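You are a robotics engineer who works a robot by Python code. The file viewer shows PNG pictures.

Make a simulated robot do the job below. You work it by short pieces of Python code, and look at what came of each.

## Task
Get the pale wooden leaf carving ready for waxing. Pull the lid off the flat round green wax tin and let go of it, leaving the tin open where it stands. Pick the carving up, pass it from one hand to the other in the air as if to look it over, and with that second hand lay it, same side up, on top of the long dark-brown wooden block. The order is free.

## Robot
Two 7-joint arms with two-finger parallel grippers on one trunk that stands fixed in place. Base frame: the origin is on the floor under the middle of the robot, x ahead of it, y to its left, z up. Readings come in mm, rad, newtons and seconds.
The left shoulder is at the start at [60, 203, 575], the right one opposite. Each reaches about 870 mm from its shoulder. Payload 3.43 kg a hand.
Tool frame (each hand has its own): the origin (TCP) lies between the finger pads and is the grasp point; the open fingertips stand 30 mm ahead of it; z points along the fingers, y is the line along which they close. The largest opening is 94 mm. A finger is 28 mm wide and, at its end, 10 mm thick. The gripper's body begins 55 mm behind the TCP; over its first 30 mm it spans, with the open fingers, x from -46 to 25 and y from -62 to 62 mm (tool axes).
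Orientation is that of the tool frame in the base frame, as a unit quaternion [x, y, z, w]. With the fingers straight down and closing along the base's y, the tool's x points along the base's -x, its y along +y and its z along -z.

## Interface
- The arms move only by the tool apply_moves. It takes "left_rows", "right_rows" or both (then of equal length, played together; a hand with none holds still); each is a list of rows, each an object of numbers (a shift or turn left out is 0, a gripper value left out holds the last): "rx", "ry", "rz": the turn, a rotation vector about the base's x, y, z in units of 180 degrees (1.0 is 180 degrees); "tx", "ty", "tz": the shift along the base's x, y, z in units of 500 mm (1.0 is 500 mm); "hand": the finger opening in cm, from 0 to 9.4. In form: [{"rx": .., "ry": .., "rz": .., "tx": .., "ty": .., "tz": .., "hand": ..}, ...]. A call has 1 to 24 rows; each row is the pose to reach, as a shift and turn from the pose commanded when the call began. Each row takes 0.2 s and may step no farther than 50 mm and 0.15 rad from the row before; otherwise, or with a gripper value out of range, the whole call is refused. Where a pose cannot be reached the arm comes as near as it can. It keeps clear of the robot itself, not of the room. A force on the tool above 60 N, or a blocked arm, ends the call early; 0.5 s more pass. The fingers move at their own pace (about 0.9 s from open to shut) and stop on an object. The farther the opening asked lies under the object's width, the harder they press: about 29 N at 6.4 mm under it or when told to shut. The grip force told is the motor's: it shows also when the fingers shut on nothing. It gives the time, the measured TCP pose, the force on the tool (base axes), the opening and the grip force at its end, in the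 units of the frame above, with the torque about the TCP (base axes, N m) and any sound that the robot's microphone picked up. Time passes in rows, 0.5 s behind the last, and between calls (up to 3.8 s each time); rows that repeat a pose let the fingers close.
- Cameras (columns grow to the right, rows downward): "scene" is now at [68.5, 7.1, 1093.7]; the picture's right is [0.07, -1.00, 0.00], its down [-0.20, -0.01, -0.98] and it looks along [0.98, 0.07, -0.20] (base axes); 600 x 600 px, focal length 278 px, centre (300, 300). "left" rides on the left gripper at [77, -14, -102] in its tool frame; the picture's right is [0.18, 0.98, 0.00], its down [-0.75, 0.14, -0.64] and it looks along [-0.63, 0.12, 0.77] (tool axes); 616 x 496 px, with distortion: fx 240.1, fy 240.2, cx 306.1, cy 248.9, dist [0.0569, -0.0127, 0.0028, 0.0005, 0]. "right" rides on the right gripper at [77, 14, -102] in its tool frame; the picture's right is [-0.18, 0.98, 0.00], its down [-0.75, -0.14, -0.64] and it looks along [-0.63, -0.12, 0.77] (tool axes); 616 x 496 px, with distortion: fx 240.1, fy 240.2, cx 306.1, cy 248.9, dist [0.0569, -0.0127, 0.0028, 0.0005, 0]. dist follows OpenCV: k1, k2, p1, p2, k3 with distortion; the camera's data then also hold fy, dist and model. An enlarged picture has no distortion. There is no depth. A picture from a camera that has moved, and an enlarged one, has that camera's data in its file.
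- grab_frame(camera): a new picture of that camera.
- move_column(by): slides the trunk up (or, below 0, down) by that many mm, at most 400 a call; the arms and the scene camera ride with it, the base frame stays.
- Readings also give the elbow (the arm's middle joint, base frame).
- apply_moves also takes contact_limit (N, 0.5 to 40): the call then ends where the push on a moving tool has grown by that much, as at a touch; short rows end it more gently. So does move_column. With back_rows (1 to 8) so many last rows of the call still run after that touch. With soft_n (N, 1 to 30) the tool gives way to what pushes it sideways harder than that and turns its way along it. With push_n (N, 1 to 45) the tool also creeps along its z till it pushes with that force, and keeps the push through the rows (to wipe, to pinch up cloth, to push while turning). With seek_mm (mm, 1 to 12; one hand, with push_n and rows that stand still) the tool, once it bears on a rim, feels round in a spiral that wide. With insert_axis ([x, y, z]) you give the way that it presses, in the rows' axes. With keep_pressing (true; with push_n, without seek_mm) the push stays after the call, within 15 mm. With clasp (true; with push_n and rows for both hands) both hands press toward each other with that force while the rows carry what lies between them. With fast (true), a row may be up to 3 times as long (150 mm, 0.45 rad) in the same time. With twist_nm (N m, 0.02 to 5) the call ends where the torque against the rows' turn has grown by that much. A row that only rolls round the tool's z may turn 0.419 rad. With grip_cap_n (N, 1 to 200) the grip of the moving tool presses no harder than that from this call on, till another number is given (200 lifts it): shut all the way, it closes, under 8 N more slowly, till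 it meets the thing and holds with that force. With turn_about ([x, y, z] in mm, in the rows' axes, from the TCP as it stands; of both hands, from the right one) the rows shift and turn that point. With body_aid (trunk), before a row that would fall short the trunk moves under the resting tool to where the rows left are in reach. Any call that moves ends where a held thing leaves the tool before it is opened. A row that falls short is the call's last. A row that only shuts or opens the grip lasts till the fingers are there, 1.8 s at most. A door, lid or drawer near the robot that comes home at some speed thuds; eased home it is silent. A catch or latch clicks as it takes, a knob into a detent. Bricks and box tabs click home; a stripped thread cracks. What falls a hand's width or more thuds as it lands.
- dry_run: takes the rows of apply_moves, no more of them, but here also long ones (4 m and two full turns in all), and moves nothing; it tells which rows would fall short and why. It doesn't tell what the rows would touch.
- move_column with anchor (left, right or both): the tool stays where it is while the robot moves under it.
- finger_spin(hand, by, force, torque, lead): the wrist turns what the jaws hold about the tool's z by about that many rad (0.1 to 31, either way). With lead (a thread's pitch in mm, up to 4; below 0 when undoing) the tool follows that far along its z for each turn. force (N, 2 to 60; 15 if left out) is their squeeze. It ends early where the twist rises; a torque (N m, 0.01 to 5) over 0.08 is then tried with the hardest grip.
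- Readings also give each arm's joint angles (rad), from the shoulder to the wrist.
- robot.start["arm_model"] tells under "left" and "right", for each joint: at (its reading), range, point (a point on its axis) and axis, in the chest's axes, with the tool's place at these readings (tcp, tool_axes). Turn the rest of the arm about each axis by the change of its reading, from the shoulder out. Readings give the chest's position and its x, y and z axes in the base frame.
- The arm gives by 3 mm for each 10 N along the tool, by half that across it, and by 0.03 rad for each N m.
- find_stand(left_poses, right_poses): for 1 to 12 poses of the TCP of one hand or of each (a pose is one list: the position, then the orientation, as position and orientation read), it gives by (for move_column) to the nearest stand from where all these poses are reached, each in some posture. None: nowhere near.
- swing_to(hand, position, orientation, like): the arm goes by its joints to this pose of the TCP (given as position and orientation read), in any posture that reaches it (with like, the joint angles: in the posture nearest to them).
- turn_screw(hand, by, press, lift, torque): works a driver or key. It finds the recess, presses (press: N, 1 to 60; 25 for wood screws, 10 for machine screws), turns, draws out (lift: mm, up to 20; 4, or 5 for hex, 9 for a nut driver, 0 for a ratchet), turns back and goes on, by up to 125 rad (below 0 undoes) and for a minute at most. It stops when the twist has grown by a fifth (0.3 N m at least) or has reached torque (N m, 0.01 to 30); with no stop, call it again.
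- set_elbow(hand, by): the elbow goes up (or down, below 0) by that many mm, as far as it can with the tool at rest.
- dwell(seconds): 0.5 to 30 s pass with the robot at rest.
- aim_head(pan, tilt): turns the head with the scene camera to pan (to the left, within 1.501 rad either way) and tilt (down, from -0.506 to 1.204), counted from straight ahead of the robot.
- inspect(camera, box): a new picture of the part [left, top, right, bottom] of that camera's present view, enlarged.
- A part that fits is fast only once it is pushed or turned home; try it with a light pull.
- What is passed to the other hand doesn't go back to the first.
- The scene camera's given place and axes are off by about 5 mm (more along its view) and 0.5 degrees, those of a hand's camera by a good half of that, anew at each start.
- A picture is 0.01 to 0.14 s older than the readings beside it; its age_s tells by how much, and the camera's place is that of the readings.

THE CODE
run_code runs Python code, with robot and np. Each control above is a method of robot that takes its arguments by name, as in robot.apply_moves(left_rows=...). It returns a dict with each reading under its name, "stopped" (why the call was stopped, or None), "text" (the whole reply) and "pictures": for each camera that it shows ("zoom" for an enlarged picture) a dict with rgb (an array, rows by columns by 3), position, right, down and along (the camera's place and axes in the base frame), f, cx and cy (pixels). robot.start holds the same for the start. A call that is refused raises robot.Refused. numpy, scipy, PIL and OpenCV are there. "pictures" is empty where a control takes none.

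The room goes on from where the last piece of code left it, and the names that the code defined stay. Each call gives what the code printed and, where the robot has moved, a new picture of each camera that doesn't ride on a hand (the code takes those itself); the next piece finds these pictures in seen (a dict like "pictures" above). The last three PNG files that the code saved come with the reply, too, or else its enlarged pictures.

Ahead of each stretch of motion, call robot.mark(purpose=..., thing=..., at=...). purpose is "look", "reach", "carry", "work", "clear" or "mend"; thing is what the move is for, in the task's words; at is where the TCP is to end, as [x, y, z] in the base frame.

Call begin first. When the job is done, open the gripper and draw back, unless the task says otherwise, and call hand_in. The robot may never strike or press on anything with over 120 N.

Request:
begin()

```text
The code runs in /workdir/runs/start0.
time: 0.0
left_position: [425.5, 202.8, 847.4]
left_orientation: [0.0, 1.0, -0.001, -0.001]
left_wrist_force: [-0.3, 0.1, -0.5]
left_moment: [-0.01, 0.02, -0.03]
left_grip_width: 93.9
left_gripper_force: 0.0
left_joint angles: [-0.401, 0.195, 0.03, 1.108, -0.351, 1.967, 0.316]
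left_elbow: [150.3, 280.1, 900.5]
right_position: [424.1, -201.6, 857.2]
right_orientation: [0.0, 1.0, 0.0, 0.0]
right_wrist_force: [-0.5, 0.6, 0.6]
right_moment: [0.0, 0.01, 0.02]
right_grip_width: 94.1
right_gripper_force: 0.0
right_joint angles: [-0.956, 0.265, -0.75, 1.045, -0.176, 1.97, 0.152]
right_elbow: [147.0, -239.1, 910.5]
trunk travel left (down, up): [-130.0, 120.0]
chest position: [1.3, 0.2, 574.9]
chest axes: [[1.0, 0.0, -0.002], [0.0, 1.0, -0.0001], [0.002, 0.0001, 1.0]]
head pan, tilt: [0.072, 0.195]
at 0 s; pictures: scene
```

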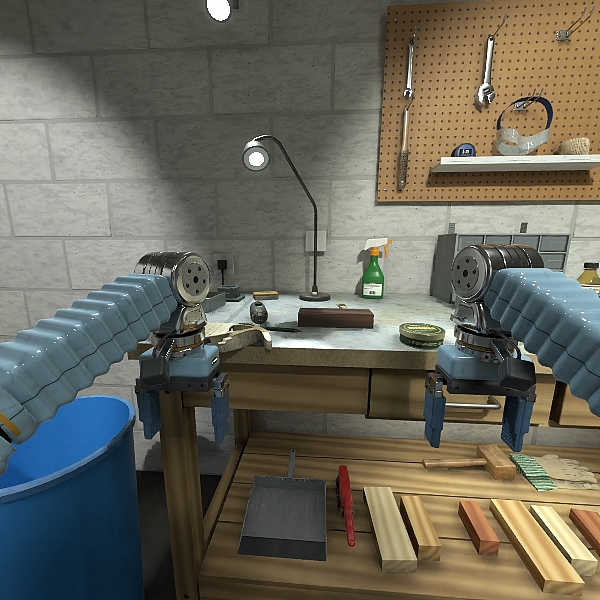

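```python
from PIL import Image
import json
def save(p,name): Image.fromarray(p['rgb']).save(name)
print({k:v for k,v in robot.start.items() if k not in('pictures','text')})
s0=robot.start['pictures']['scene']
print({k:v for k,v in s0.items() if k!='rgb'})
z=robot.inspect(camera='scene',box=[170,230,470,400]); z1=z['pictures']['zoom']; save(z1,'a.png')
print({k:v for k,v in z1.items() if k!='rgb'})
l=robot.grab_frame(camera='left')['pictures']['left'];save(l,'b.png')
r=robot.grab_frame(camera='right')['pictures']['right'];save(r,'c.png')
print({k:v for k,v in l.items() if k!='rgb'})
```

```text
{'stopped': None, 'time': 0.0, 'left_position': [425.5, 202.8, 847.4], 'left_orientation': [0.0, 1.0, -0.001, -0.001], 'left_wrist_force': [-0.3, 0.1, -0.5], 'left_moment': [-0.01, 0.02, -0.03], 'left_grip_width': 93.9, 'left_gripper_force': 0.0, 'left_joint angles': [-0.401, 0.195, 0.03, 1.108, -0.351, 1.967, 0.316], 'left_elbow': [150.3, 280.1, 900.5], 'right_position': [424.1, -201.6, 857.2], 'right_orientation': [0.0, 1.0, 0.0, 0.0], 'right_wrist_force': [-0.5, 0.6, 0.6], 'right_moment': [0.0, 0.01, 0.02], 'right_grip_width': 94.1, 'right_gripper_force': 0.0, 'right_joint angles': [-0.956, 0.265, -0.75, 1.045, -0.176, 1.97, 0.152], 'right_elbow': [147.0, -239.1, 910.5], 'trunk travel left (down, up)': [-130.0, 120.0], 'chest position': [1.3, 0.2, 574.9], 'chest axes': [[1.0, 0.0, -0.002], [0.0, 1.0, -0.0001], [0.002, 0.0001, 1.0]], 'head pan, tilt': [0.072, 0.195], 'arm_model': {'left': {'at': [-0.40143, 0.19478, 0.03002, 1.10794, -0.35116, 1.96681, 0.31521], 'range': [[-2.25147, 2.25147], [-1.46608, 2.05949], [-2.56563, 2.56563], [0.03491, 2.56563], [-2.86234, 2.86234], [-2.00713, 2.00713], [-3.00197, 3.00197]], 'point': [[59.2, 147.3, -150.9], [58.9, 202.8, 1.2], [77.0, 230.1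, 98.8], [151.9, 277.3, 325.1], [232.0, 264.3, 396.1], [420.7, 202.7, 479.7], [420.9, 202.7, 409.7]], 'axis': [[-0.0018, 0.3428, 0.9394], [0.3913, 0.8648, -0.3148], [-0.1763, -0.2653, -0.9479], [0.4181, 0.8516, -0.3161], [-0.8761, 0.286, -0.3882], [0.31, 0.9507, 0.001], [-0.0029, -0.0001, 1.0]], 'slides': [False, False, False, False, False, False, False], 'tcp': [421.3, 202.7, 274.7], 'tool_axes': [[-1.0, 0.0, -0.0029], [0.0, 1.0, 0.0001], [0.0029, 0.0001, -1.0]]}, 'right': {'at': [-0.95609, 0.26512, -0.75119, 1.0451, -0.17628, 1.96995, 0.15254], 'range': [[-2.25147, 2.25147], [-1.46608, 2.05949], [-2.56563, 2.56563], [0.03491, 2.56563], [-2.86234, 2.86234], [-2.00713, 2.00713], [-3.00197, 3.00197]], 'point': [[59.2, -147.4, -150.9], [58.9, -202.9, 1.2], [74.2, -216.3, 102.1], [145.3, -238.8, 333.4], [224.5, -233.1, 406.2], [420.4, -202.9, 490.7], [420.6, -202.9, 420.7]], 'axis': [[0.0018, 0.343, -0.9393], [-0.8173, 0.5417, 0.1962], [0.1492, -0.13, 0.9802], [-0.2175, 0.9627, 0.1608], [0.9092, 0.14, 0.3921], [-0.1519, 0.9884, -0.0005], [0.0038, 0.0001, -1.0]], 'slides': [False, False, False, False, False, False, False], 'tcp': [421.1, -202.9, 285.7], 'tool_axes': [[-1.0, 0.0, -0.0038], [0.0, 1.0, 0.0001], [0.0038, 0.0001, -1.0]]}}}
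{'position': array([  68.5,    7.1, 1093.7]), 'right': array([ 0.0722, -0.9974,  0.    ]), 'down': array([-0.1963, -0.0142, -0.9804]), 'along': array([ 0.9779,  0.0708, -0.1968]), 'f': 277.8, 'cx': 300.0, 'cy': 300.0, 'age_s': 0.032}
{'position': array([  68.5,    7.1, 1093.7]), 'right': array([ 0.0722, -0.9974,  0.    ]), 'down': array([-0.1963, -0.0142, -0.9804]), 'along': array([ 0.9779,  0.0708, -0.1968]), 'f': 555.5, 'cx': 260.0, 'cy': 270.0, 'age_s': 0.032}
{'position': array([348.6, 188.4, 947.4]), 'right': array([-1.831e-01,  9.831e-01,  9.000e-04]), 'down': array([0.7537, 0.1397, 0.6422]), 'along': array([ 0.6311,  0.1182, -0.7666]), 'f': 240.1, 'cx': 306.1, 'cy': 248.9, 'fy': 240.2, 'dist': array([ 0.0569, -0.0127,  0.0028,  0.0005,  0.    ]), 'model': 'radial', 'age_s': 0.025}
at 0 s; pictures: a.png, b.png, c.png
```

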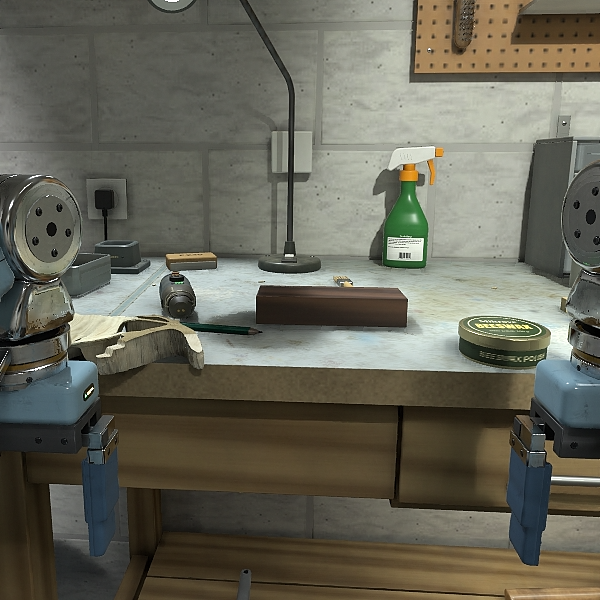

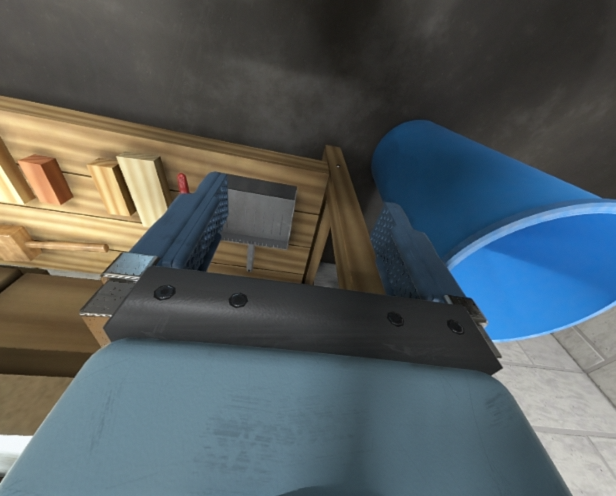

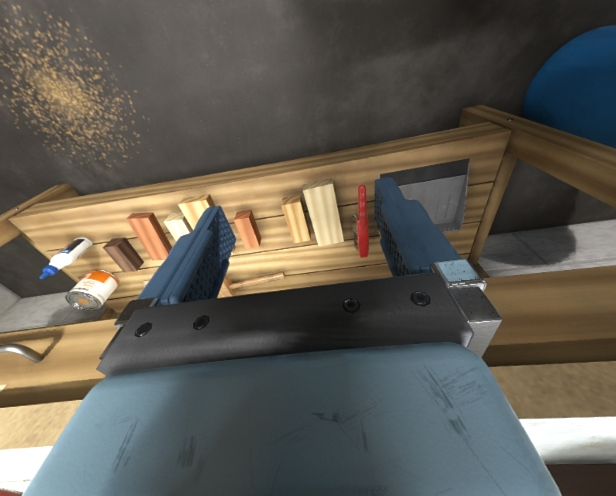

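```python
def zoom(cam,box,name=None):
    p=robot.inspect(camera=cam,box=box)['pictures']['zoom']
    if name: save(p,name)
    return p
A_carv=zoom('scene',[185,285,285,385],'a.png')
A_tin=zoom('scene',[372,285,472,385],'b.png')
A_blk=zoom('scene',[285,265,385,365],'c.png')
for p in (A_carv,A_tin,A_blk): print({k:v for k,v in p.items() if k!='rgb'},p['rgb'].shape)
```

```text
{'position': array([  68.5,    7.1, 1093.7]), 'right': array([ 0.0722, -0.9974,  0.    ]), 'down': array([-0.1963, -0.0142, -0.9804]), 'along': array([ 0.9779,  0.0708, -0.1968]), 'f': 1666.6, 'cx': 690.0, 'cy': 90.0, 'age_s': 0.032} (600, 600, 3)
{'position': array([  68.5,    7.1, 1093.7]), 'right': array([ 0.0722, -0.9974,  0.    ]), 'down': array([-0.1963, -0.0142, -0.9804]), 'along': array([ 0.9779,  0.0708, -0.1968]), 'f': 1666.6, 'cx': -432.0, 'cy': 90.0, 'age_s': 0.032} (600, 600, 3)
{'position': array([  68.5,    7.1, 1093.7]), 'right': array([ 0.0722, -0.9974,  0.    ]), 'down': array([-0.1963, -0.0142, -0.9804]), 'along': array([ 0.9779,  0.0708, -0.1968]), 'f': 1666.6, 'cx': 90.0, 'cy': 210.0, 'age_s': 0.032} (600, 600, 3)
at 0 s; pictures: a.png, b.png, c.png
```

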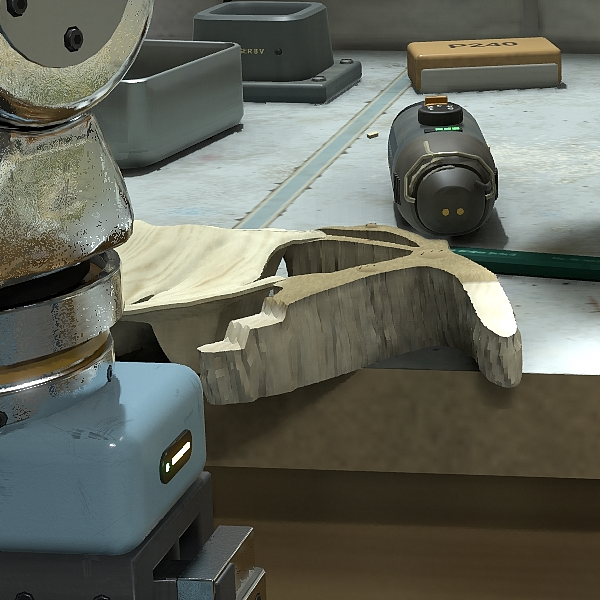

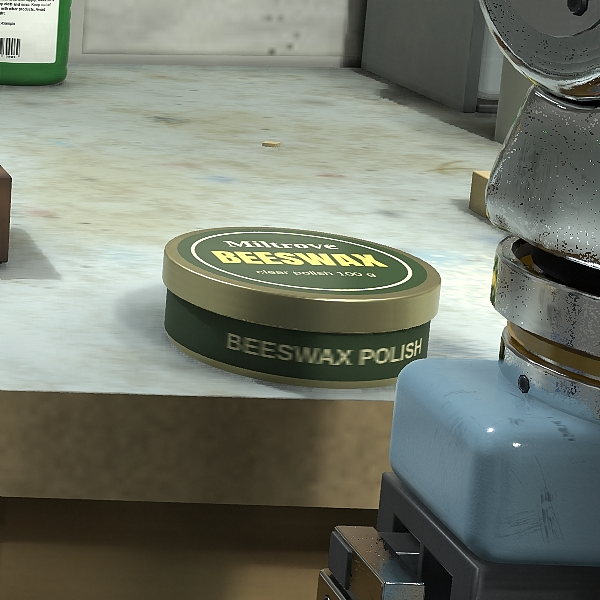

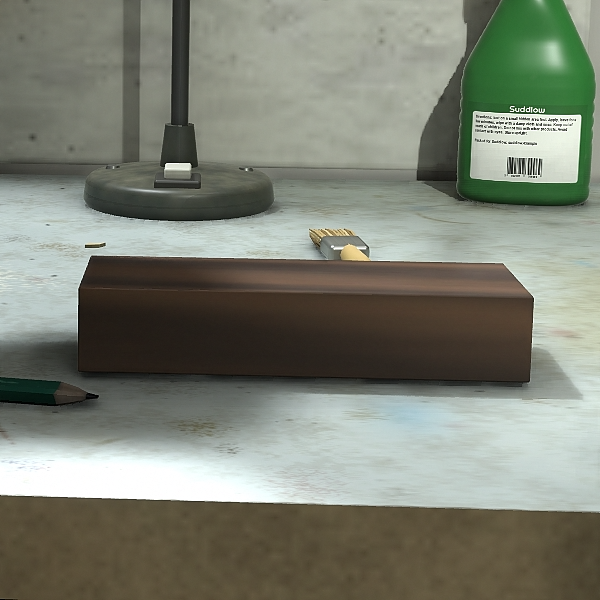

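```python
import cv2
from scipy.spatial.transform import Rotation as R
from scipy.optimize import least_squares
np.set_printoptions(precision=3,suppress=True)
def ray(p,u,v):
    fx=p['f'];fy=p.get('fy',fx)
    if 'dist' in p and p['dist'] is not None:
        K=np.array([[fx,0,p['cx']],[0,fy,p['cy']],[0,0,1.]])
        x,y=cv2.undistortPointsIter(np.array([[[u,v]]],float),K,np.array(p['dist'],float),None,None,(3,100,1e-9))[0,0]
    else: x,y=(u-p['cx'])/fx,(v-p['cy'])/fy
    d=np.array(p['along'])+x*np.array(p['right'])+y*np.array(p['down'])
    return np.array(p['position'],float),d/np.linalg.norm(d)
def onz(p,u,v,z):
    o,d=ray(p,u,v);return o+d*(z-o[2])/d[2]
def proj(p,P):
    P=np.atleast_2d(P)-p['position']
    x=P@p['right']/(P@p['along']);y=P@p['down']/(P@p['along'])
    if 'dist' in p and p['dist'] is not None:
        k1,k2,p1,p2,k3=p['dist'];r2=x*x+y*y;k=1+k1*r2+k2*r2**2+k3*r2**3
        x,y=x*k+2*p1*x*y+p2*(r2+2*x*x),y*k+p1*(r2+2*y*y)+2*p2*x*y
    return np.c_[p['cx']+p['f']*x,p['cy']+p.get('fy',p['f'])*y]
def tri(obs):
    A=np.zeros((3,3));b=np.zeros(3);rs=[ray(*o) for o in obs]
    for o,d in rs:
        M=np.eye(3)-np.outer(d,d);A+=M;b+=M@o
    P=np.linalg.solve(A,b)
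    return P,[round(float(np.linalg.norm(np.cross(P-o,d))),1) for o,d in rs]
obs=[(A_blk,0,495),(A_blk,599,514),(A_tin,0,391),(A_tin,390,401),(A_carv,590,375),(l,5,435),(r,5,448),(r,525,418),(r,610,416)]
def f(q):
    P=np.array([q[0],0,q[1]]);e=np.array([q[2],1,0]);out=[]
    for o in obs:
        c,d=ray(*o);n=np.cross(d,e);out.append((P-c)@n/np.linalg.norm(n))
    return out
s=least_squares(f,[550,900,0]);print(s.x,s.fun)
H=s.x[1]
print(onz(A_carv,210,404,H),onz(A_carv,510,388,H),onz(A_tin,310,386,H),onz(A_blk,80,372,H),onz(A_blk,530,383,H))
```

```text
[571.533 898.523   0.013] [ 0.121  0.21   0.027 -0.632  0.22  -0.091  0.389 -0.095 -0.149]
[539.22  188.911 898.523] [558.933  99.408 898.523] [ 581.63  -190.633  898.523] [708.883  57.484 898.523] [ 706.901 -119.718  898.523]
at 0 s; pictures: none, as the robot has not moved
```

```python
fl=zoom('scene',[130,355,240,465],'c.png')
robot.mark(purpose='reach',thing='green wax tin',at=[424,-202,977])
res=robot.move_column(by=120);print(res['text'])
B_all=zoom('scene',[170,270,470,570],'a.png')
B_tin=zoom('scene',[365,340,465,440],'b.png')
B_blk=zoom('scene',[285,315,385,415])
B_carv=zoom('scene',[185,345,285,445])
print({k:v for k,v in B_tin.items() if k!='rgb'})
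```

```text
time: 2.0
left_position: [424.4, 203.0, 965.1]
left_orientation: [0.0, 1.0, -0.001, -0.001]
left_wrist_force: [0.1, -0.2, 0.4]
left_moment: [0.01, 0.02, 0.02]
left_grip_width: 93.9
left_gripper_force: 0.0
left_joint angles: [-0.41, 0.194, 0.017, 1.11, -0.349, 1.965, 0.314]
left_elbow: [154.0, 277.5, 1020.2]
right_position: [425.0, -202.5, 977.3]
right_orientation: [0.0, 1.0, 0.0, 0.0]
right_wrist_force: [-0.1, 0.0, 0.1]
right_moment: [-0.04, -0.01, -0.02]
right_grip_width: 94.1
right_gripper_force: 0.1
right_joint angles: [-0.951, 0.264, -0.742, 1.047, -0.18, 1.969, 0.155]
right_elbow: [146.5, -239.7, 1025.6]
trunk travel left (down, up): [-250.0, 0.0]
chest position: [1.1, 0.8, 693.3]
chest axes: [[1.0, 0.0, -0.002], [0.0, 1.0, -0.0001], [0.002, 0.0001, 1.0]]
head pan, tilt: [0.072, 0.195]
{'position': array([  68.8,    7.1, 1213.4]), 'right': array([ 0.072, -0.997,  0.   ]), 'down': array([-0.196, -0.014, -0.98 ]), 'along': array([ 0.978,  0.071, -0.197]), 'f': 1666.6, 'cx': -390.0, 'cy': -240.0, 'age_s': 0.048}
at 2 s; pictures: scene, c.png, a.png, b.png
```

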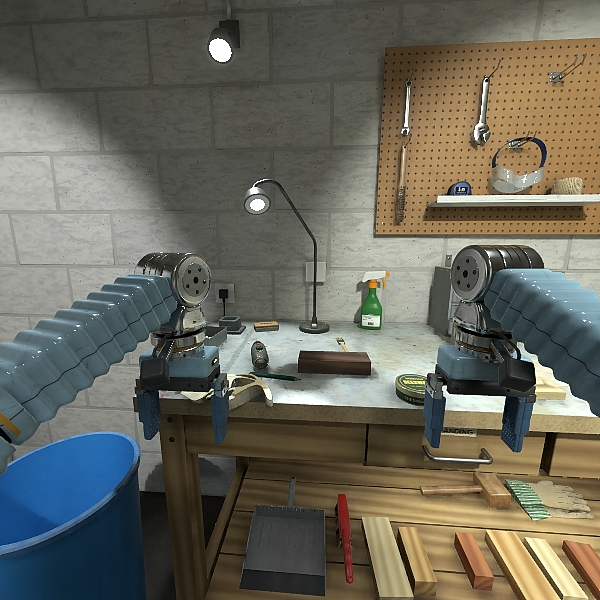

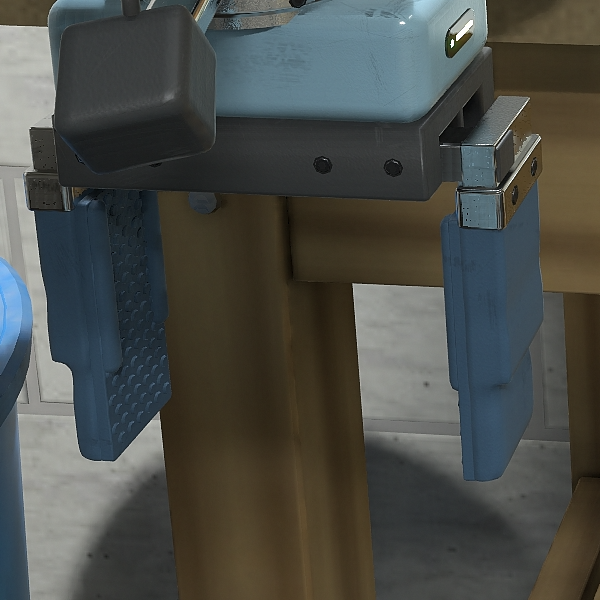

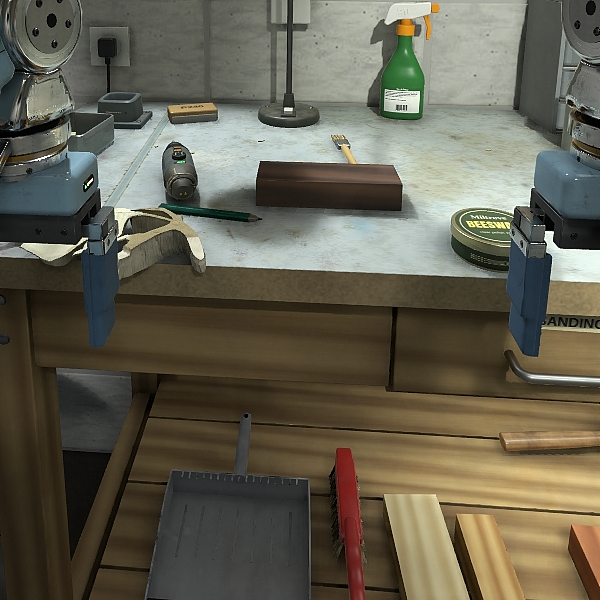

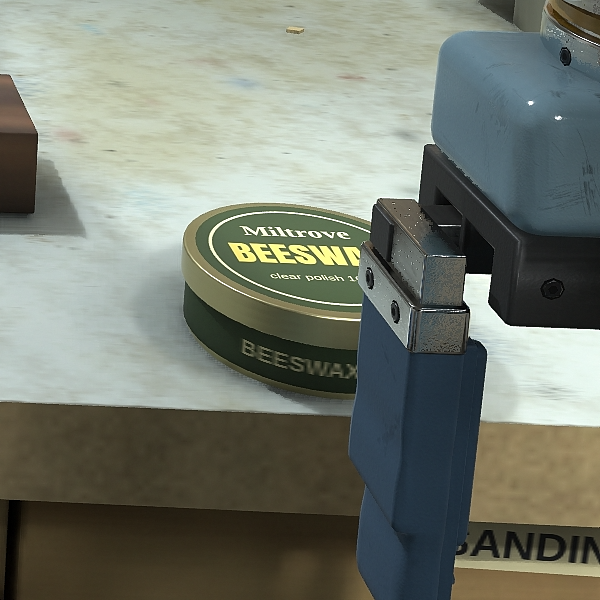

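```python
save(B_blk,'a.png')
B_carv=zoom('scene',[165,335,285,455],'b.png')
l2=robot.grab_frame(camera='left')['pictures']['left']
r2=robot.grab_frame(camera='right')['pictures']['right']
Image.fromarray(np.vstack([l2['rgb'],r2['rgb']])).save('c.png')
```

```text
at 2 s; pictures: a.png, b.png, c.png
```

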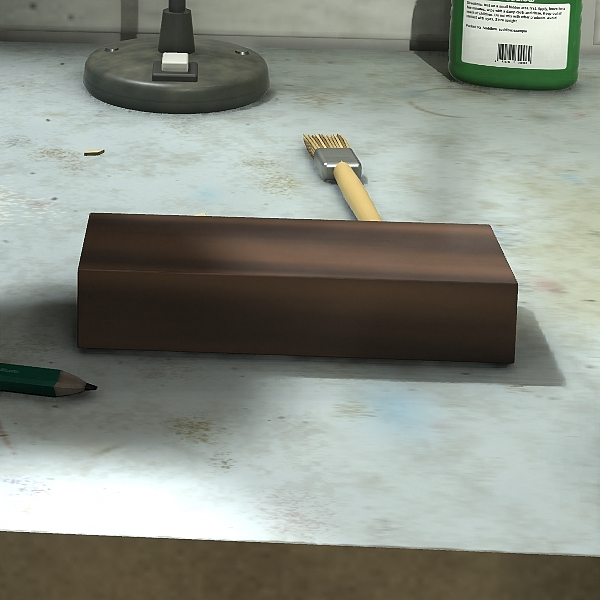

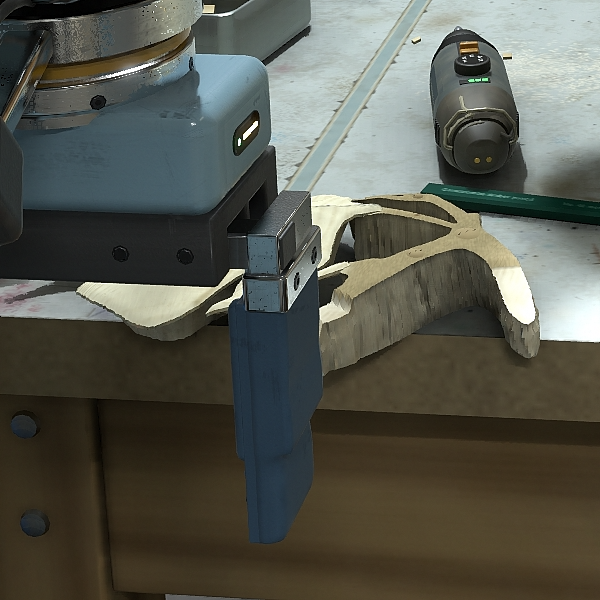

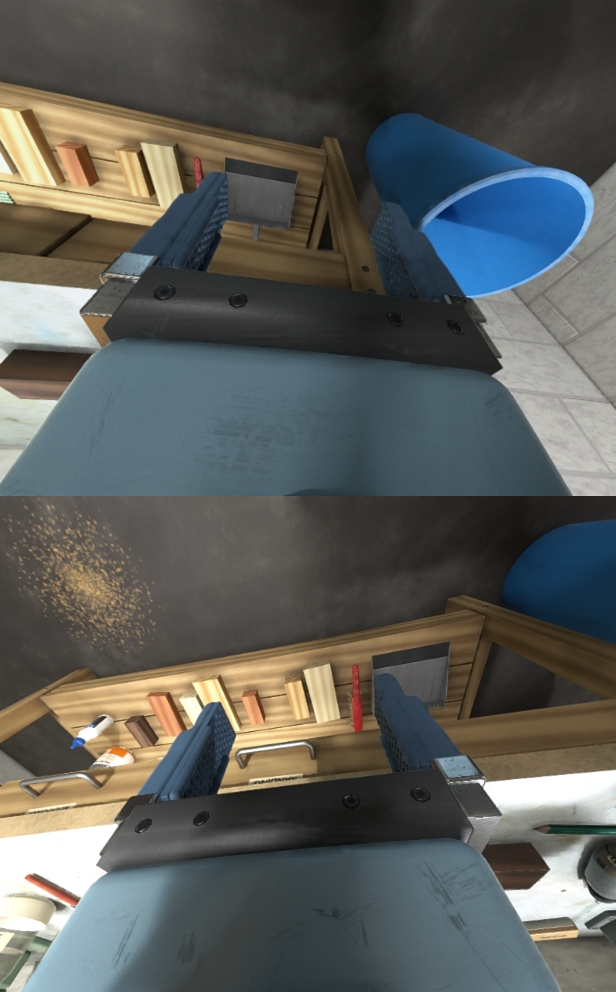

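```python
for nm,a,b in [('fl_bot',(79,371),(78,347)),('fr_bot',(530,382),(514,362)),('fl_top',(79,289),(78,269)),('fr_top',(534,298),(518,283)),('bl_top',(91,256),(90,213)),('br_top',(503,263),(490,224)),('pencil',(99,396),(98,388)),('chip',(95,246),(94,153))]:
    print(nm,tri([(A_blk,*a),(B_blk,*b)]))
print('chip',tri([(A_tin,271,144),(B_tin,295,30)]))
print('pencil',tri([(A_blk,99,396),(B_blk,98,388),(r2,533,829-496)]))
for nm,a,b in [('stem bot',(508,388),(528,358)),('stem top',(508,336),(527,323)),('knot',(440,241),(476,214))]:
    print(nm,tri([(A_carv,*a),(B_carv,*b)]))
def big(p,box,name,k=2):
    im=Image.fromarray(p['rgb']).crop(box);im=im.resize((im.width*k,im.height*k),Image.LANCZOS);im.save(name)
big(A_tin,(140,200,460,420),'a.png',3);big(B_tin,(160,180,400,420),'b.png',3)
```

```text
fl_bot (array([712.384,  58.44 , 897.861]), [0.3, 0.3])
fr_bot (array([ 713.833, -120.873,  896.828]), [0.2, 0.2])
fl_top (array([715.853,  58.669, 931.026]), [0.3, 0.3])
fr_top (array([ 715.496, -121.044,  930.729]), [0.1, 0.1])
bl_top (array([781.892,  58.519, 929.486]), [0.2, 0.2])
br_top (array([ 782.306, -120.433,  929.25 ]), [0.0, 0.0])
pencil (array([672.692,  47.548, 900.246]), [0.1, 0.1])
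chip (array([961.862,  69.258, 893.741]), [0.2, 0.2])
chip (array([ 946.605, -300.012,  893.391]), [0.1, 0.1])
pencil (array([689.01 ,  48.617, 895.053]), [0.1, 2.9, 2.9])
stem bot (array([563.236, 101.197, 896.769]), [0.3, 0.3])
stem top (array([554.974,  99.477, 917.123]), [0.5, 0.5])
knot (array([623.642, 134.934, 926.687]), [0.3, 0.3])
at 2 s; pictures: a.png, b.png
```

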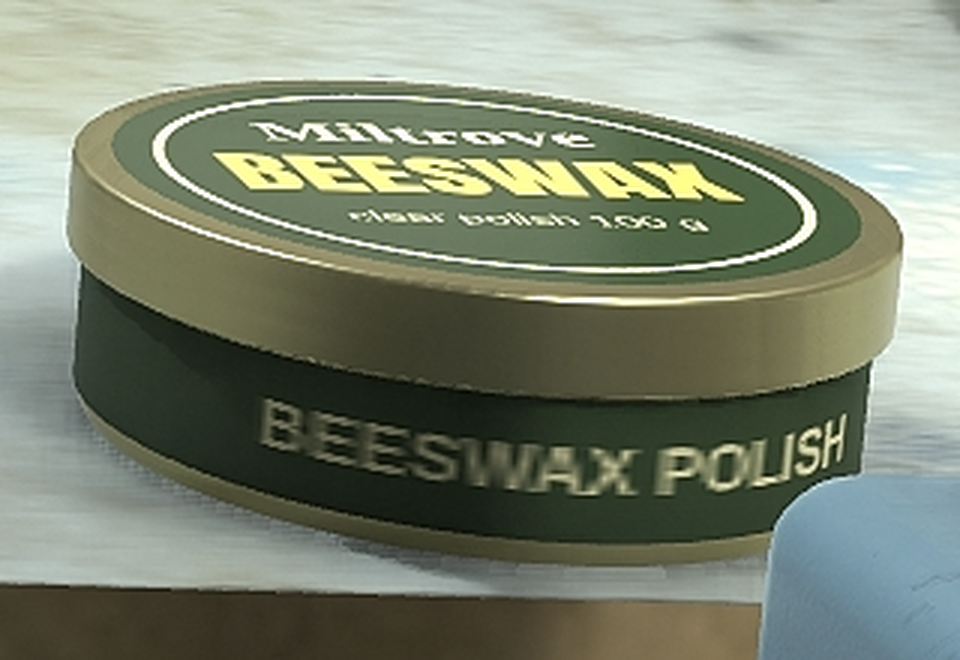

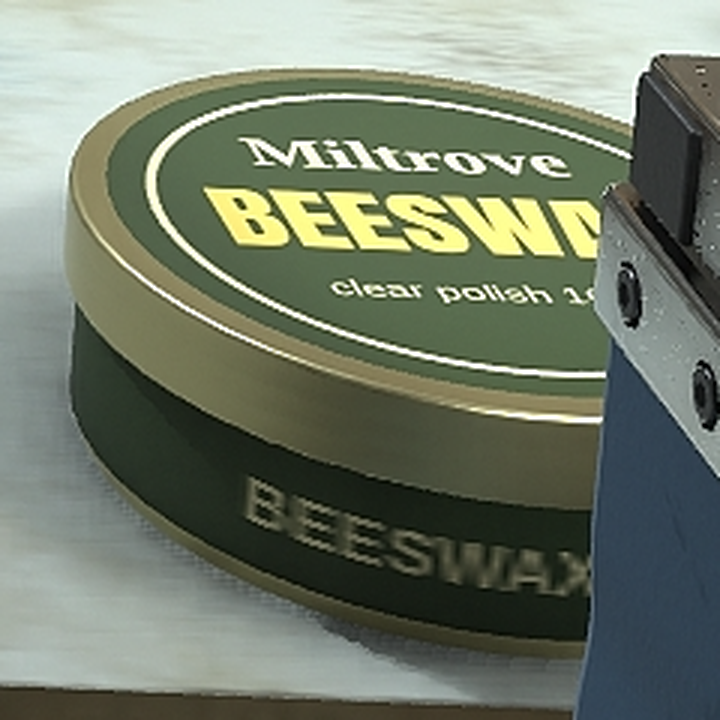

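```python
fa=lambda L:[(A_tin,140+(u+.5)/3-.5,200+(v+.5)/3-.5) for u,v in L]
fb=lambda L:[(B_tin,160+(u+.5)/3-.5,180+(v+.5)/3-.5) for u,v in L]
ring=fa([(161,155),(812,218),(400,97),(600,270),(300,236),(700,146),(215,113),(750,256)])+fb([(153,185),(340,97),(560,373),(300,317),(600,148),(200,122)])
skirt=fa([(200,332),(400,383),(600,400),(800,381),(100,283)])+fb([(150,384),(300,460),(500,504),(580,509)])
bot=fa([(200,497),(400,549),(600,565),(740,556),(100,442)])+fb([(150,524),(300,606),(500,652),(570,658)])
def f(q,H=None):
    cx,cy,zt,rr,zs,rs,zb,rb=q;out=[]
    for pts,z,rad in((ring,zt,rr),(skirt,zs,rs),(bot,zb,rb)):
        for o in pts:
            P=onz(*o,z);out.append((np.hypot(P[0]-cx,P[1]-cy)-rad)*.5)
    for o,rad in [(fa([(69,200)])[0],rs),(fa([(900,290)])[0],rs),(fa([(76,340)])[0],rb),(fa([(866,420)])[0],rb),(fb([(66,230)])[0],rs),(fb([(72,370)])[0],rb)]:
        c,d=ray(*o);d=d[:2]/np.linalg.norm(d[:2]);w=np.array([cx,cy])-c[:2];out.append(2*(abs(w[0]*d[1]-w[1]*d[0])-rad))
    if H: out.append(100*(zb-H))
    return out
for H in (None,897,900):
    s=least_squares(f,[620,-200,925,33,915,42,898,40],args=(H,));print(s.x,np.abs(s.fun).max())
print(robot.start['arm_model']['right'])
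```

```text
[ 626.886 -200.461  926.391   33.385  915.374   42.985  896.33    41.095] 0.7972694386317549
[ 625.571 -199.977  926.855   33.326  915.868   42.876  897.      41.03 ] 0.8692537543154906
[ 619.638 -197.79   928.95    33.08   918.088   42.384  899.999   40.735] 1.7470425633173754
{'at': [-0.95609, 0.26512, -0.75119, 1.0451, -0.17628, 1.96995, 0.15254], 'range': [[-2.25147, 2.25147], [-1.46608, 2.05949], [-2.56563, 2.56563], [0.03491, 2.56563], [-2.86234, 2.86234], [-2.00713, 2.00713], [-3.00197, 3.00197]], 'point': [[59.2, -147.4, -150.9], [58.9, -202.9, 1.2], [74.2, -216.3, 102.1], [145.3, -238.8, 333.4], [224.5, -233.1, 406.2], [420.4, -202.9, 490.7], [420.6, -202.9, 420.7]], 'axis': [[0.0018, 0.343, -0.9393], [-0.8173, 0.5417, 0.1962], [0.1492, -0.13, 0.9802], [-0.2175, 0.9627, 0.1608], [0.9092, 0.14, 0.3921], [-0.1519, 0.9884, -0.0005], [0.0038, 0.0001, -1.0]], 'slides': [False, False, False, False, False, False, False], 'tcp': [421.1, -202.9, 285.7], 'tool_axes': [[-1.0, 0.0, -0.0038], [0.0, 1.0, 0.0001], [0.0038, 0.0001, -1.0]]}
at 2 s; pictures: none, as the robot has not moved
```

```python
from PIL import ImageDraw
def ortho(p,z,x0,x1,y0,y1,k=3,grid=20):
    ys=np.arange(y1,y0,-1/k);xs=np.arange(x1,x0,-1/k)
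    Y,X=np.meshgrid(ys,xs);P=np.c_[X.ravel(),Y.ravel(),np.full(X.size,z)]
    uv=proj(p,P).astype(np.float32)
    im=cv2.remap(p['rgb'],uv[:,0].reshape(X.shape),uv[:,1].reshape(X.shape),cv2.INTER_CUBIC)
    im=Image.fromarray(im);d=ImageDraw.Draw(im,'RGBA')
    for x in range(int(np.ceil(x0/grid)*grid),int(x1),grid):
        d.line([(0,(x1-x)*k),(im.width,(x1-x)*k)],fill=(255,0,0,70));d.text((2,(x1-x)*k),str(x),fill=(255,255,0))
    for y in range(int(np.ceil(y0/grid)*grid),int(y1),grid):
        d.line([((y1-y)*k,0),((y1-y)*k,im.height)],fill=(255,0,0,70));d.text(((y1-y)*k+2,2),str(y),fill=(255,255,0))
    return im
ortho(B_carv,927,500,700,70,330).save('a.png')
ortho(A_carv,927,500,700,70,330).save('b.png')
AM=robot.start['arm_model'];CH=np.array([1.2,0.3,694.5]);CA=np.array(robot.start['chest axes']).T
def fk(h,q,full=False):
    m=AM[h];Rm=np.eye(3);t=np.zeros(3);pts=[]
    for i in range(7):
        a=np.array(m['axis'][i]);a=a/np.linalg.norm(a);p=np.array(m['point'][i])
        pts.append(CH+CA@(Rm@p+t))
        Ri=R.from_rotvec(a*(q[i]-m['at'][i])).as_matrix()
        t=t+Rm@(p-Ri@p);Rm=Rm@Ri
    P=CH+CA@(Rm@np.array(m['tcp'])+t);O=CA@Rm@np.array(m['tool_axes']).T
    return (P,O,np.array(pts)) if full else (P,O)
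def ik(h,P,O,q0,w=1.0):
    rg=np.array(AM[h]['range']);q0=np.clip(q0,rg[:,0]+.021,rg[:,1]-.021)
    def f(q):
        p,o=fk(h,q);return np.r_[p-P,300*R.from_matrix(o@O.T).as_rotvec(),w*(q-q0)]
    s=least_squares(f,q0,bounds=(rg[:,0]+.02,rg[:,1]-.02))
    return s.x,np.linalg.norm(s.fun[:6])
for h in('left','right'): print(fk(h,res[h+'_joint angles'])[0],res[h+'_position'])
def ony(p,u,v,y):
    o,d=ray(p,u,v);return o+d*(y-o[1])/d[1]
for uv in [(113,460),(171,395),(121,365),(167,320),(160,195),(110,205)]: print(ony(fl,*uv,249.8))
def Odown(tilt,yaw=0,roll=0):
    return (R.from_euler('z',yaw,degrees=True)*R.from_euler('y',-tilt,degrees=True)*R.from_quat([0,1,0,0])*R.from_euler('z',roll,degrees=True)).as_matrix()
for tilt in (15,20,25,30,35,40,45):
    O=Odown(tilt);P=np.array([625,-200,921])-O[:,2]*22
    print(tilt,P,ik('right',P,O,res['right_joint angles']),ik('right',P+[0,0,45],O,res['right_joint angles'])[1])
```

```text
[423.092 203.494 967.86 ] [424.4, 203.0, 965.1]
[ 423.053 -202.372  978.884] [425.0, -202.5, 977.3]
[408.684 249.8   815.045]
[436.249 249.8   814.579]
[416.357 249.8   838.056]
[438.168 249.8   837.054]
[441.167 249.8   874.014]
[419.442 249.8   883.35 ]
15 [ 619.306 -200.     942.25 ] (array([-0.37 ,  0.81 , -0.561,  0.222,  0.057,  1.902, -0.003]), np.float64(8.296744435305799)) 34.429161816443454
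20 [ 617.476 -200.     941.673] (array([-0.497,  0.672, -0.624,  0.538,  0.027,  1.675, -0.004]), np.float64(0.01699087006376802)) 19.16520906907252
25 [ 615.702 -200.     940.939] (array([-0.614,  0.557, -0.673,  0.793, -0.021,  1.465,  0.013]), np.float64(0.00429312943389226)) 3.6343248893576834
30 [ 614.    -200.     940.053] (array([-0.702,  0.472, -0.703,  0.97 , -0.074,  1.295,  0.041]), np.float64(0.003002215353371349)) 0.008699388797777681
35 [ 612.381 -200.     939.021] (array([-0.777,  0.399, -0.725,  1.117, -0.136,  1.14 ,  0.08 ]), np.float64(0.00495105151000996)) 0.00272253991530306
40 [ 610.859 -200.     937.853] (array([-0.843,  0.334, -0.744,  1.246, -0.209,  0.996,  0.13 ]), np.float64(0.0069204852488867884)) 0.004492657481360777
45 [ 609.444 -200.     936.556] (array([-0.903,  0.274, -0.762,  1.362, -0.297,  0.859,  0.197]), np.float64(0.00883134139939306)) 0.006781395912694528
at 2 s; pictures: a.png, b.png
```

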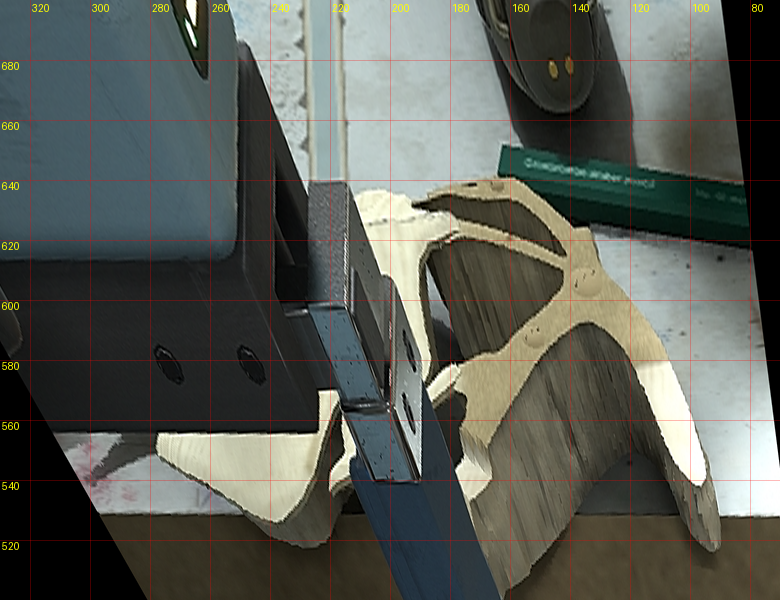

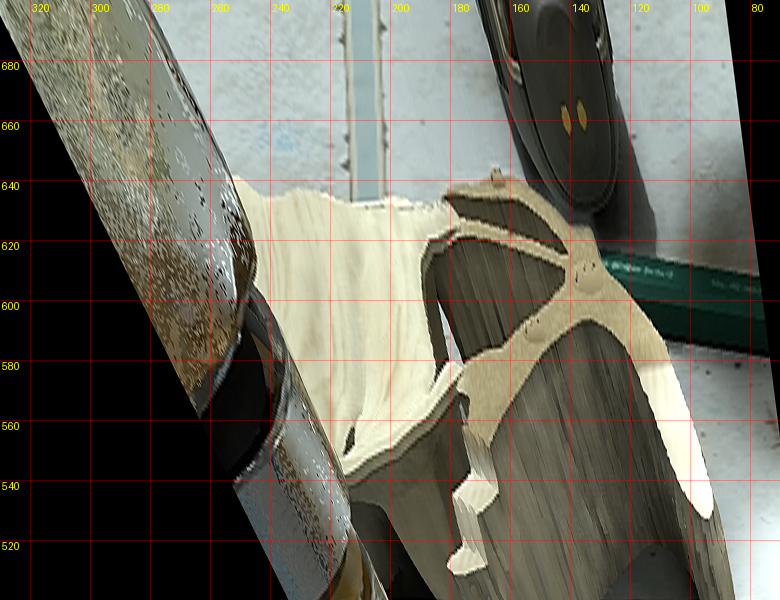

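```python
from scipy.interpolate import PchipInterpolator, CubicSpline
last=res
cmd={h:[np.array(res[h+'_position'],float),R.from_quat(res[h+'_orientation']).as_matrix(),9.4] for h in('left','right')}
def meas(h,r=None):
    r=r or last;return np.array(r[h+'_position'],float),R.from_quat(r[h+'_orientation']).as_matrix()
def sync(h): cmd[h][0],cmd[h][1]=meas(h)
def path(h,wps,start=None):
    P0,O0=(start or cmd[h])[:2]
    Ps=[P0]+[np.array(w[0],float) for w in wps];Os=[O0]
    for w in wps: Os.append(Os[-1] if len(w)<2 or w[1] is None else w[1])
    d=[max(np.linalg.norm(Ps[i+1]-Ps[i])/50,R.from_matrix(Os[i+1]@Os[i].T).magnitude()/.15,1e-3) for i in range(len(wps))]
    t=np.r_[0,np.cumsum(d)];L=t[-1];t/=L
    qs=[R.from_matrix(o).as_quat() for o in Os]
    for i in range(1,len(qs)):
        if qs[i]@qs[i-1]<0: qs[i]=-qs[i]
    fp=PchipInterpolator(t,np.array(Ps));fq=PchipInterpolator(t,np.array(qs))
    return (lambda s:(fp(s),R.from_quat(fq(s)).as_matrix())),L
def ease(n):
    v=np.minimum(1,np.minimum(np.arange(1,n+1),np.arange(n,0,-1))/2.5);return np.cumsum(v)/v.sum()
def mkrows(h,poses,grips=None):
    P0,O0,_=cmd[h];rows=[]
    for i,(P,O) in enumerate(poses):
        t=(P-P0)/500;rv=R.from_matrix(O@O0.T).as_rotvec()/np.pi
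        row=dict(tx=float(t[0]),ty=float(t[1]),tz=float(t[2]),rx=float(rv[0]),ry=float(rv[1]),rz=float(rv[2]))
        if grips is not None: row['hand']=float(grips[i])
        rows.append(row)
    return rows
def okstep(h,poses,ms,ma):
    prev=cmd[h][:2]
    for P,O in poses:
        if np.linalg.norm(P-prev[0])>ms or R.from_matrix(O@prev[1].T).magnitude()>ma: return False
        prev=(P,O)
    return True
def brief(r):
    print('t',r['time'],'stopped',r['stopped'])
    for h in('left','right'):
        P,O=meas(h,r)
        print(' ',h,P,'err',np.round(P-cmd[h][0],1),round(R.from_matrix(O@cmd[h][1].T).magnitude(),3),'F',r[h+'_wrist_force'],'M',r[h+'_moment'],'w',r[h+'_grip_width'],'g',r[h+'_gripper_force'],'q',r[h+'_joint angles'])
    known=('time','left_','right_','trunk','chest','head')
    for ln in r['text'].split('\n'):
        if not ln.startswith(known): print('  >',ln)
    print('  chest',r['chest position'])
def plan(left=None,right=None,gl=None,gr=None,ms=35,ma=.14,n=None):
    W={h:w for h,w in(('left',left),('right',right)) if w};G={'left':gl,'right':gr}
    F={h:path(h,w)[0] for h,w in W.items()}
    for k in range(n or 2,25):
        PS={h:[F[h](s) for s in ease(k)] for h in W}
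        if all(okstep(h,PS[h],ms,ma) for h in W): break
    else:
        assert all(okstep(h,PS[h],49.5,.149) for h in W),'too long'
    return PS,{h+'_rows':mkrows(h,PS[h],None if G[h] is None else [G[h]]*k) for h in W}
def go(left=None,right=None,gl=None,gr=None,ms=35,ma=.14,n=None,dry=False,**kw):
    global last
    PS,args=plan(left,right,gl,gr,ms,ma,n)
    if dry:
        print(len(list(args.values())[0]),'rows:',robot.dry_run(**args)['text']);return PS
    last=robot.apply_moves(**args,**kw)
    for h in PS:
        cmd[h][0],cmd[h][1]=PS[h][-1]
    brief(last)
    if last['stopped']:
        for h in PS: sync(h)
    return last
def grip(h,w,n=1,**kw):
    global last
    last=robot.apply_moves(**{h+'_rows':[{'hand':w}]*n},**kw);brief(last);return last
def frame(cam,name=None):
    p=robot.grab_frame(camera=cam)['pictures'][cam]
    if name: save(p,name)
    return p
Olid=Odown(30)
pre=np.array([600,-200,985.])
go(right=[(pre,Olid)],dry=True)
robot.mark(purpose='reach',thing='lid of the green wax tin',at=[619,-200,944])
go(right=[(pre,Olid)])
r3=frame('right','a.png')
C_tin=zoom('scene',[365,340,465,440],'b.png')
```

```text
7 rows: every row is in reach
t 3.9 stopped None
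  left [424.2 203.  965.5] err [-0.2  0.   0.4] 0.0 F [0.1, 0.5, -0.5] M [-0.02, 0.03, 0.0] w 93.9 g 0.0 q [-0.41, 0.194, 0.017, 1.11, -0.349, 1.965, 0.314]
  right [ 600.8 -200.   984.8] err [ 0.8  0.  -0.2] 0.005 F [-0.4, 0.5, 0.5] M [0.02, 0.0, -0.02] w 94.1 g 0.1 q [-0.67, 0.506, -0.682, 0.752, -0.058, 1.48, 0.03]
  > right joints allow a turn about the tool's z of: [3.142, -3.142]
  chest [1.3, 0.9, 693.3]
at 4 s; pictures: scene, a.png, b.png
```

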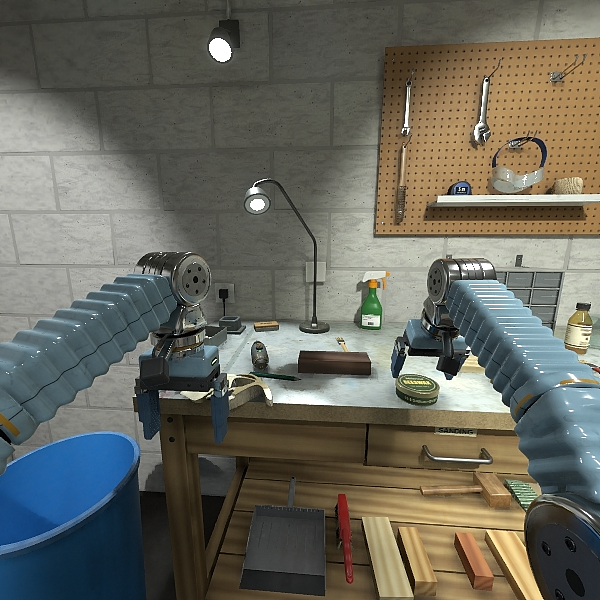

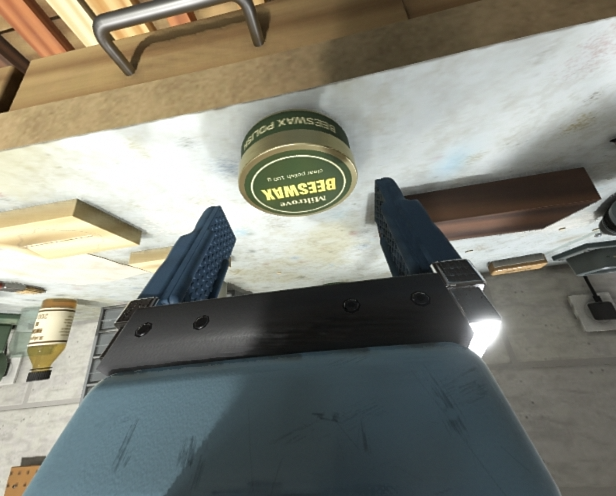

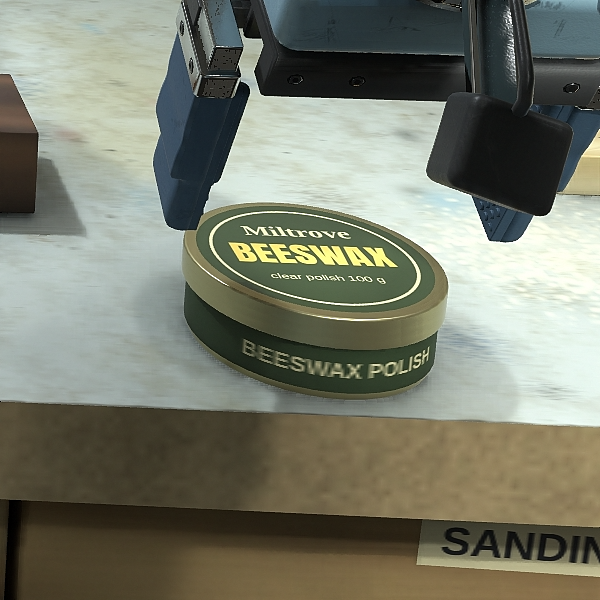

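```python
R_tin=zoom('right',[195,75,415,295],'a.png')
def circ(c,z,r,n=90):
    a=np.linspace(0,2*np.pi,n);return np.c_[c[0]+r*np.cos(a),c[1]+r*np.sin(a),np.full(n,z)]
def fingers(P,O,w=94):
    out=[]
    for s in(1,-1):
        out.append(P+np.array([[14,s*w/2,-30],[14,s*w/2,30],[-14,s*w/2,30],[-14,s*w/2,-30]])@O.T)
    return out
def overlay(p,lines,name,col=(255,0,0)):
    im=Image.fromarray(p['rgb']).copy();d=ImageDraw.Draw(im)
    for L in lines: d.line([tuple(x) for x in proj(p,L)],fill=col)
    im.save(name)
c=(625.6,-200)
Ls=[circ(c,926.9,33.3),circ(c,915.9,42.9),circ(c,897,41)]+fingers(*meas('right'))
overlay(R_tin,Ls,'b.png');overlay(C_tin,Ls,'c.png')
```

```text
at 4 s; pictures: a.png, b.png, c.png
```

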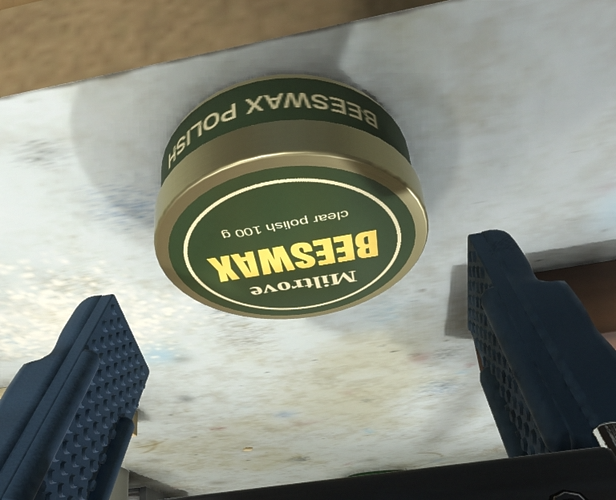

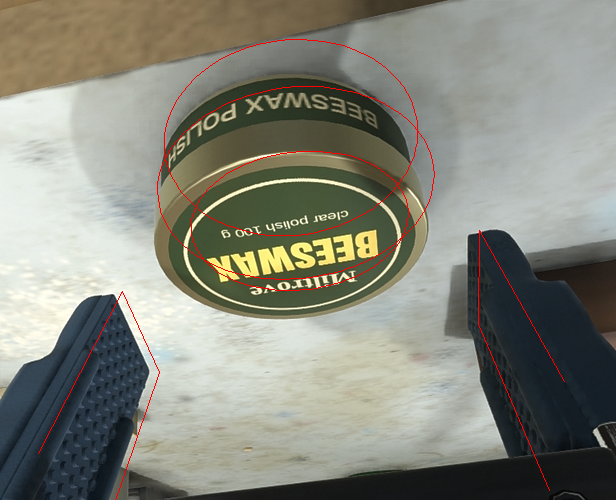

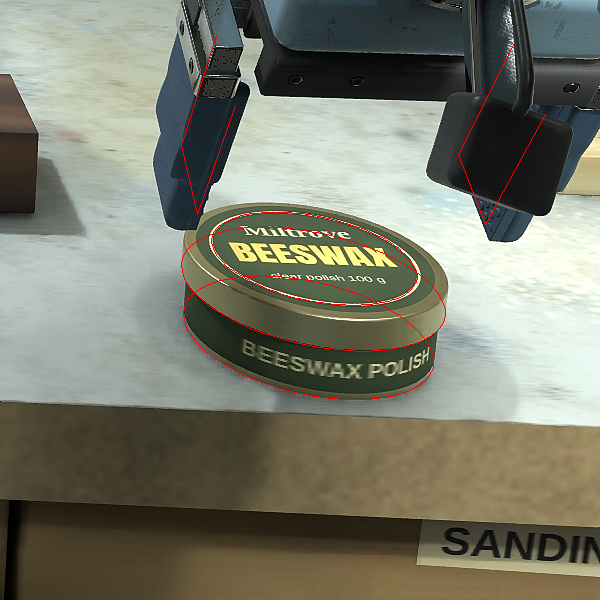

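```python
def corr(p,b):
    M=np.c_[p['right'],p['down'],p['along']];M2=M@R.from_rotvec(np.radians(b[3:])).as_matrix()
    q=dict(p);q['position']=p['position']+M@b[:3];q['right'],q['down'],q['along']=M2.T;return q
Pr3,Or3=meas('right');Pl0,Ol0=meas('left',robot.start)
T=lambda P,O,v:P+O@np.array(v,float)
fobs=[('s',C_tin,(197,231),T(Pr3,Or3,[14,47,30])),('s',C_tin,(490,243),T(Pr3,Or3,[14,-47,30])),
('s',fl,(113,463),T(Pl0,Ol0,[14,47,30])),('s',fl,(172,395),T(Pl0,Ol0,[-14,47,30])),('s',fl,(463,482),T(Pl0,Ol0,[14,-47,30])),
('r',R_tin,(113,292),T(Pr3,Or3,[14,-47,30])),('r',R_tin,(150,373),T(Pr3,Or3,[-14,-47,30])),('r',R_tin,(468,232),T(Pr3,Or3,[14,47,30])),('r',R_tin,(467,325),T(Pr3,Or3,[-14,47,30]))]
tag=lambda c,L:[(c,)+tuple(o) for o in L]
fr=lambda L:[('r',R_tin,u,v) for u,v in L];fc=lambda L:[('s',C_tin,u,v) for u,v in L]
ring2=tag('s',ring)+fr([(185,250),(399,238),(300,180),(290,310),(220,204),(370,198),(220,295),(360,291)])+fc([(421,280),(400,250)])
skirt2=tag('s',skirt)+fr([(300,120),(230,131),(370,134),(190,152)])+fc([(420,342)])
bot2=tag('s',bot)+fr([(290,73),(230,86),(350,83)])+fc([(400,395)])
sil=[('s',)+fa([(69,200)])[0]+(0,),('s',)+fa([(900,290)])[0]+(0,),('s',)+fa([(76,340)])[0]+(1,),('s',)+fa([(866,420)])[0]+(1,),('r',R_tin,155,220,0),('r',R_tin,423,195,0),('r',R_tin,161,170,1),('r',R_tin,407,150,1)]
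pts=[[('s',A_blk,534,298),('s',B_blk,518,283)],[('s',A_blk,79,289),('s',B_blk,78,269),('r',r3,600,197)],[('s',A_blk,79,371),('s',B_blk,78,347),('r',r3,583,167)],[('s',A_blk,99,396),('s',B_blk,98,388),('r',r2,533,333)],[('s',A_tin,271,144),('s',B_tin,295,30),('r',R_tin,248,449)]]
def f(q):
    cx,cy,zt,rr,zs,rs,zb,rb=q[:8];B={'s':q[8:14],'r':q[14:20]};dA=q[20:23];out=[];cache={}
    def C(c,p):
        if id(p) not in cache:
            pp=corr(p,B[c])
            if c=='s' and p['position'][2]<1150: pp['position']=pp['position']+dA
            cache[id(p)]=pp
        return cache[id(p)]
    for L,z,rad in((ring2,zt,rr),(skirt2,zs,rs),(bot2,zb,rb)):
        for c,p,u,v in L:
            P=onz(C(c,p),u,v,z);out.append((np.hypot(P[0]-cx,P[1]-cy)-rad)/.7)
    for c,p,u,v,k in sil:
        o,d=ray(C(c,p),u,v);d=d[:2]/np.linalg.norm(d[:2]);w=np.array([cx,cy])-o[:2];out.append((abs(w[0]*d[1]-w[1]*d[0])-(rs,rb)[k])/.3)
    for c,p,uv,P in fobs:
        o,d=ray(C(c,p),*uv);out+=list(np.cross(P-o,d)/(1.0 if c=='s' else .4))
    for L in pts:
        P,_=tri([(C(c,p),u,v) for c,p,u,v in L])
        for c,p,u,v in L:
            o,d=ray(C(c,p),u,v);out+=list(np.cross(P-o,d)/(.5 if c=='s' else 1.5))
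    out+=list(B['s']/[4,4,6,.4,.4,.4])+list(B['r']/[2.5,2.5,3,.25,.25,.25])+list(dA/.8)
    return np.array(out)
s=least_squares(f,np.r_[625,-200,930,33,920,42,902,40,np.zeros(15)],loss='soft_l1');print(s.x,np.abs(s.fun).max(),np.sqrt(np.mean(s.fun**2)))
BS,BR=s.x[8:14],s.x[14:20];tin=s.x[:8].copy();dA=s.x[20:23]
Hb=tin[6]
for uv in [(78,347),(514,362)]: print(onz(corr(B_blk,BS),*uv,Hb))
for uv in [(78,269),(518,283),(90,213),(490,224)]: print(onz(corr(B_blk,BS),*uv,Hb+34))
for uv in [(78,199),(141,231),(0,213),(100,142),(400,62),(130,253)]: print(uv,onz(corr(r3,BR),*uv,Hb))
```

```text
[ 632.569 -200.847  930.093   33.84   918.713   43.218  899.679   41.277
    0.647   -0.886    1.035    0.425   -0.069   -0.012    2.168    0.22
   -0.907    0.131    0.257   -0.025    0.111    0.408   -0.22 ] 2.7565239061085123 0.5586481664483787
[723.417  59.731 899.679]
[ 722.816 -121.301  899.679]
[725.695  59.867 933.679]
[ 724.664 -121.626  933.679]
[789.693  59.532 933.679]
[ 789.489 -120.609  933.679]
(78, 199) [ 637.149 -394.005  899.679]
(141, 231) [ 705.171 -394.82   899.679]
(0, 213) [ 637.644 -469.734  899.679]
(100, 142) [ 588.64  -322.442  899.679]
(400, 62) [ 579.283 -132.934  899.679]
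(130, 253) [ 756.481 -454.703  899.679]
at 4 s; pictures: none, as the robot has not moved
```

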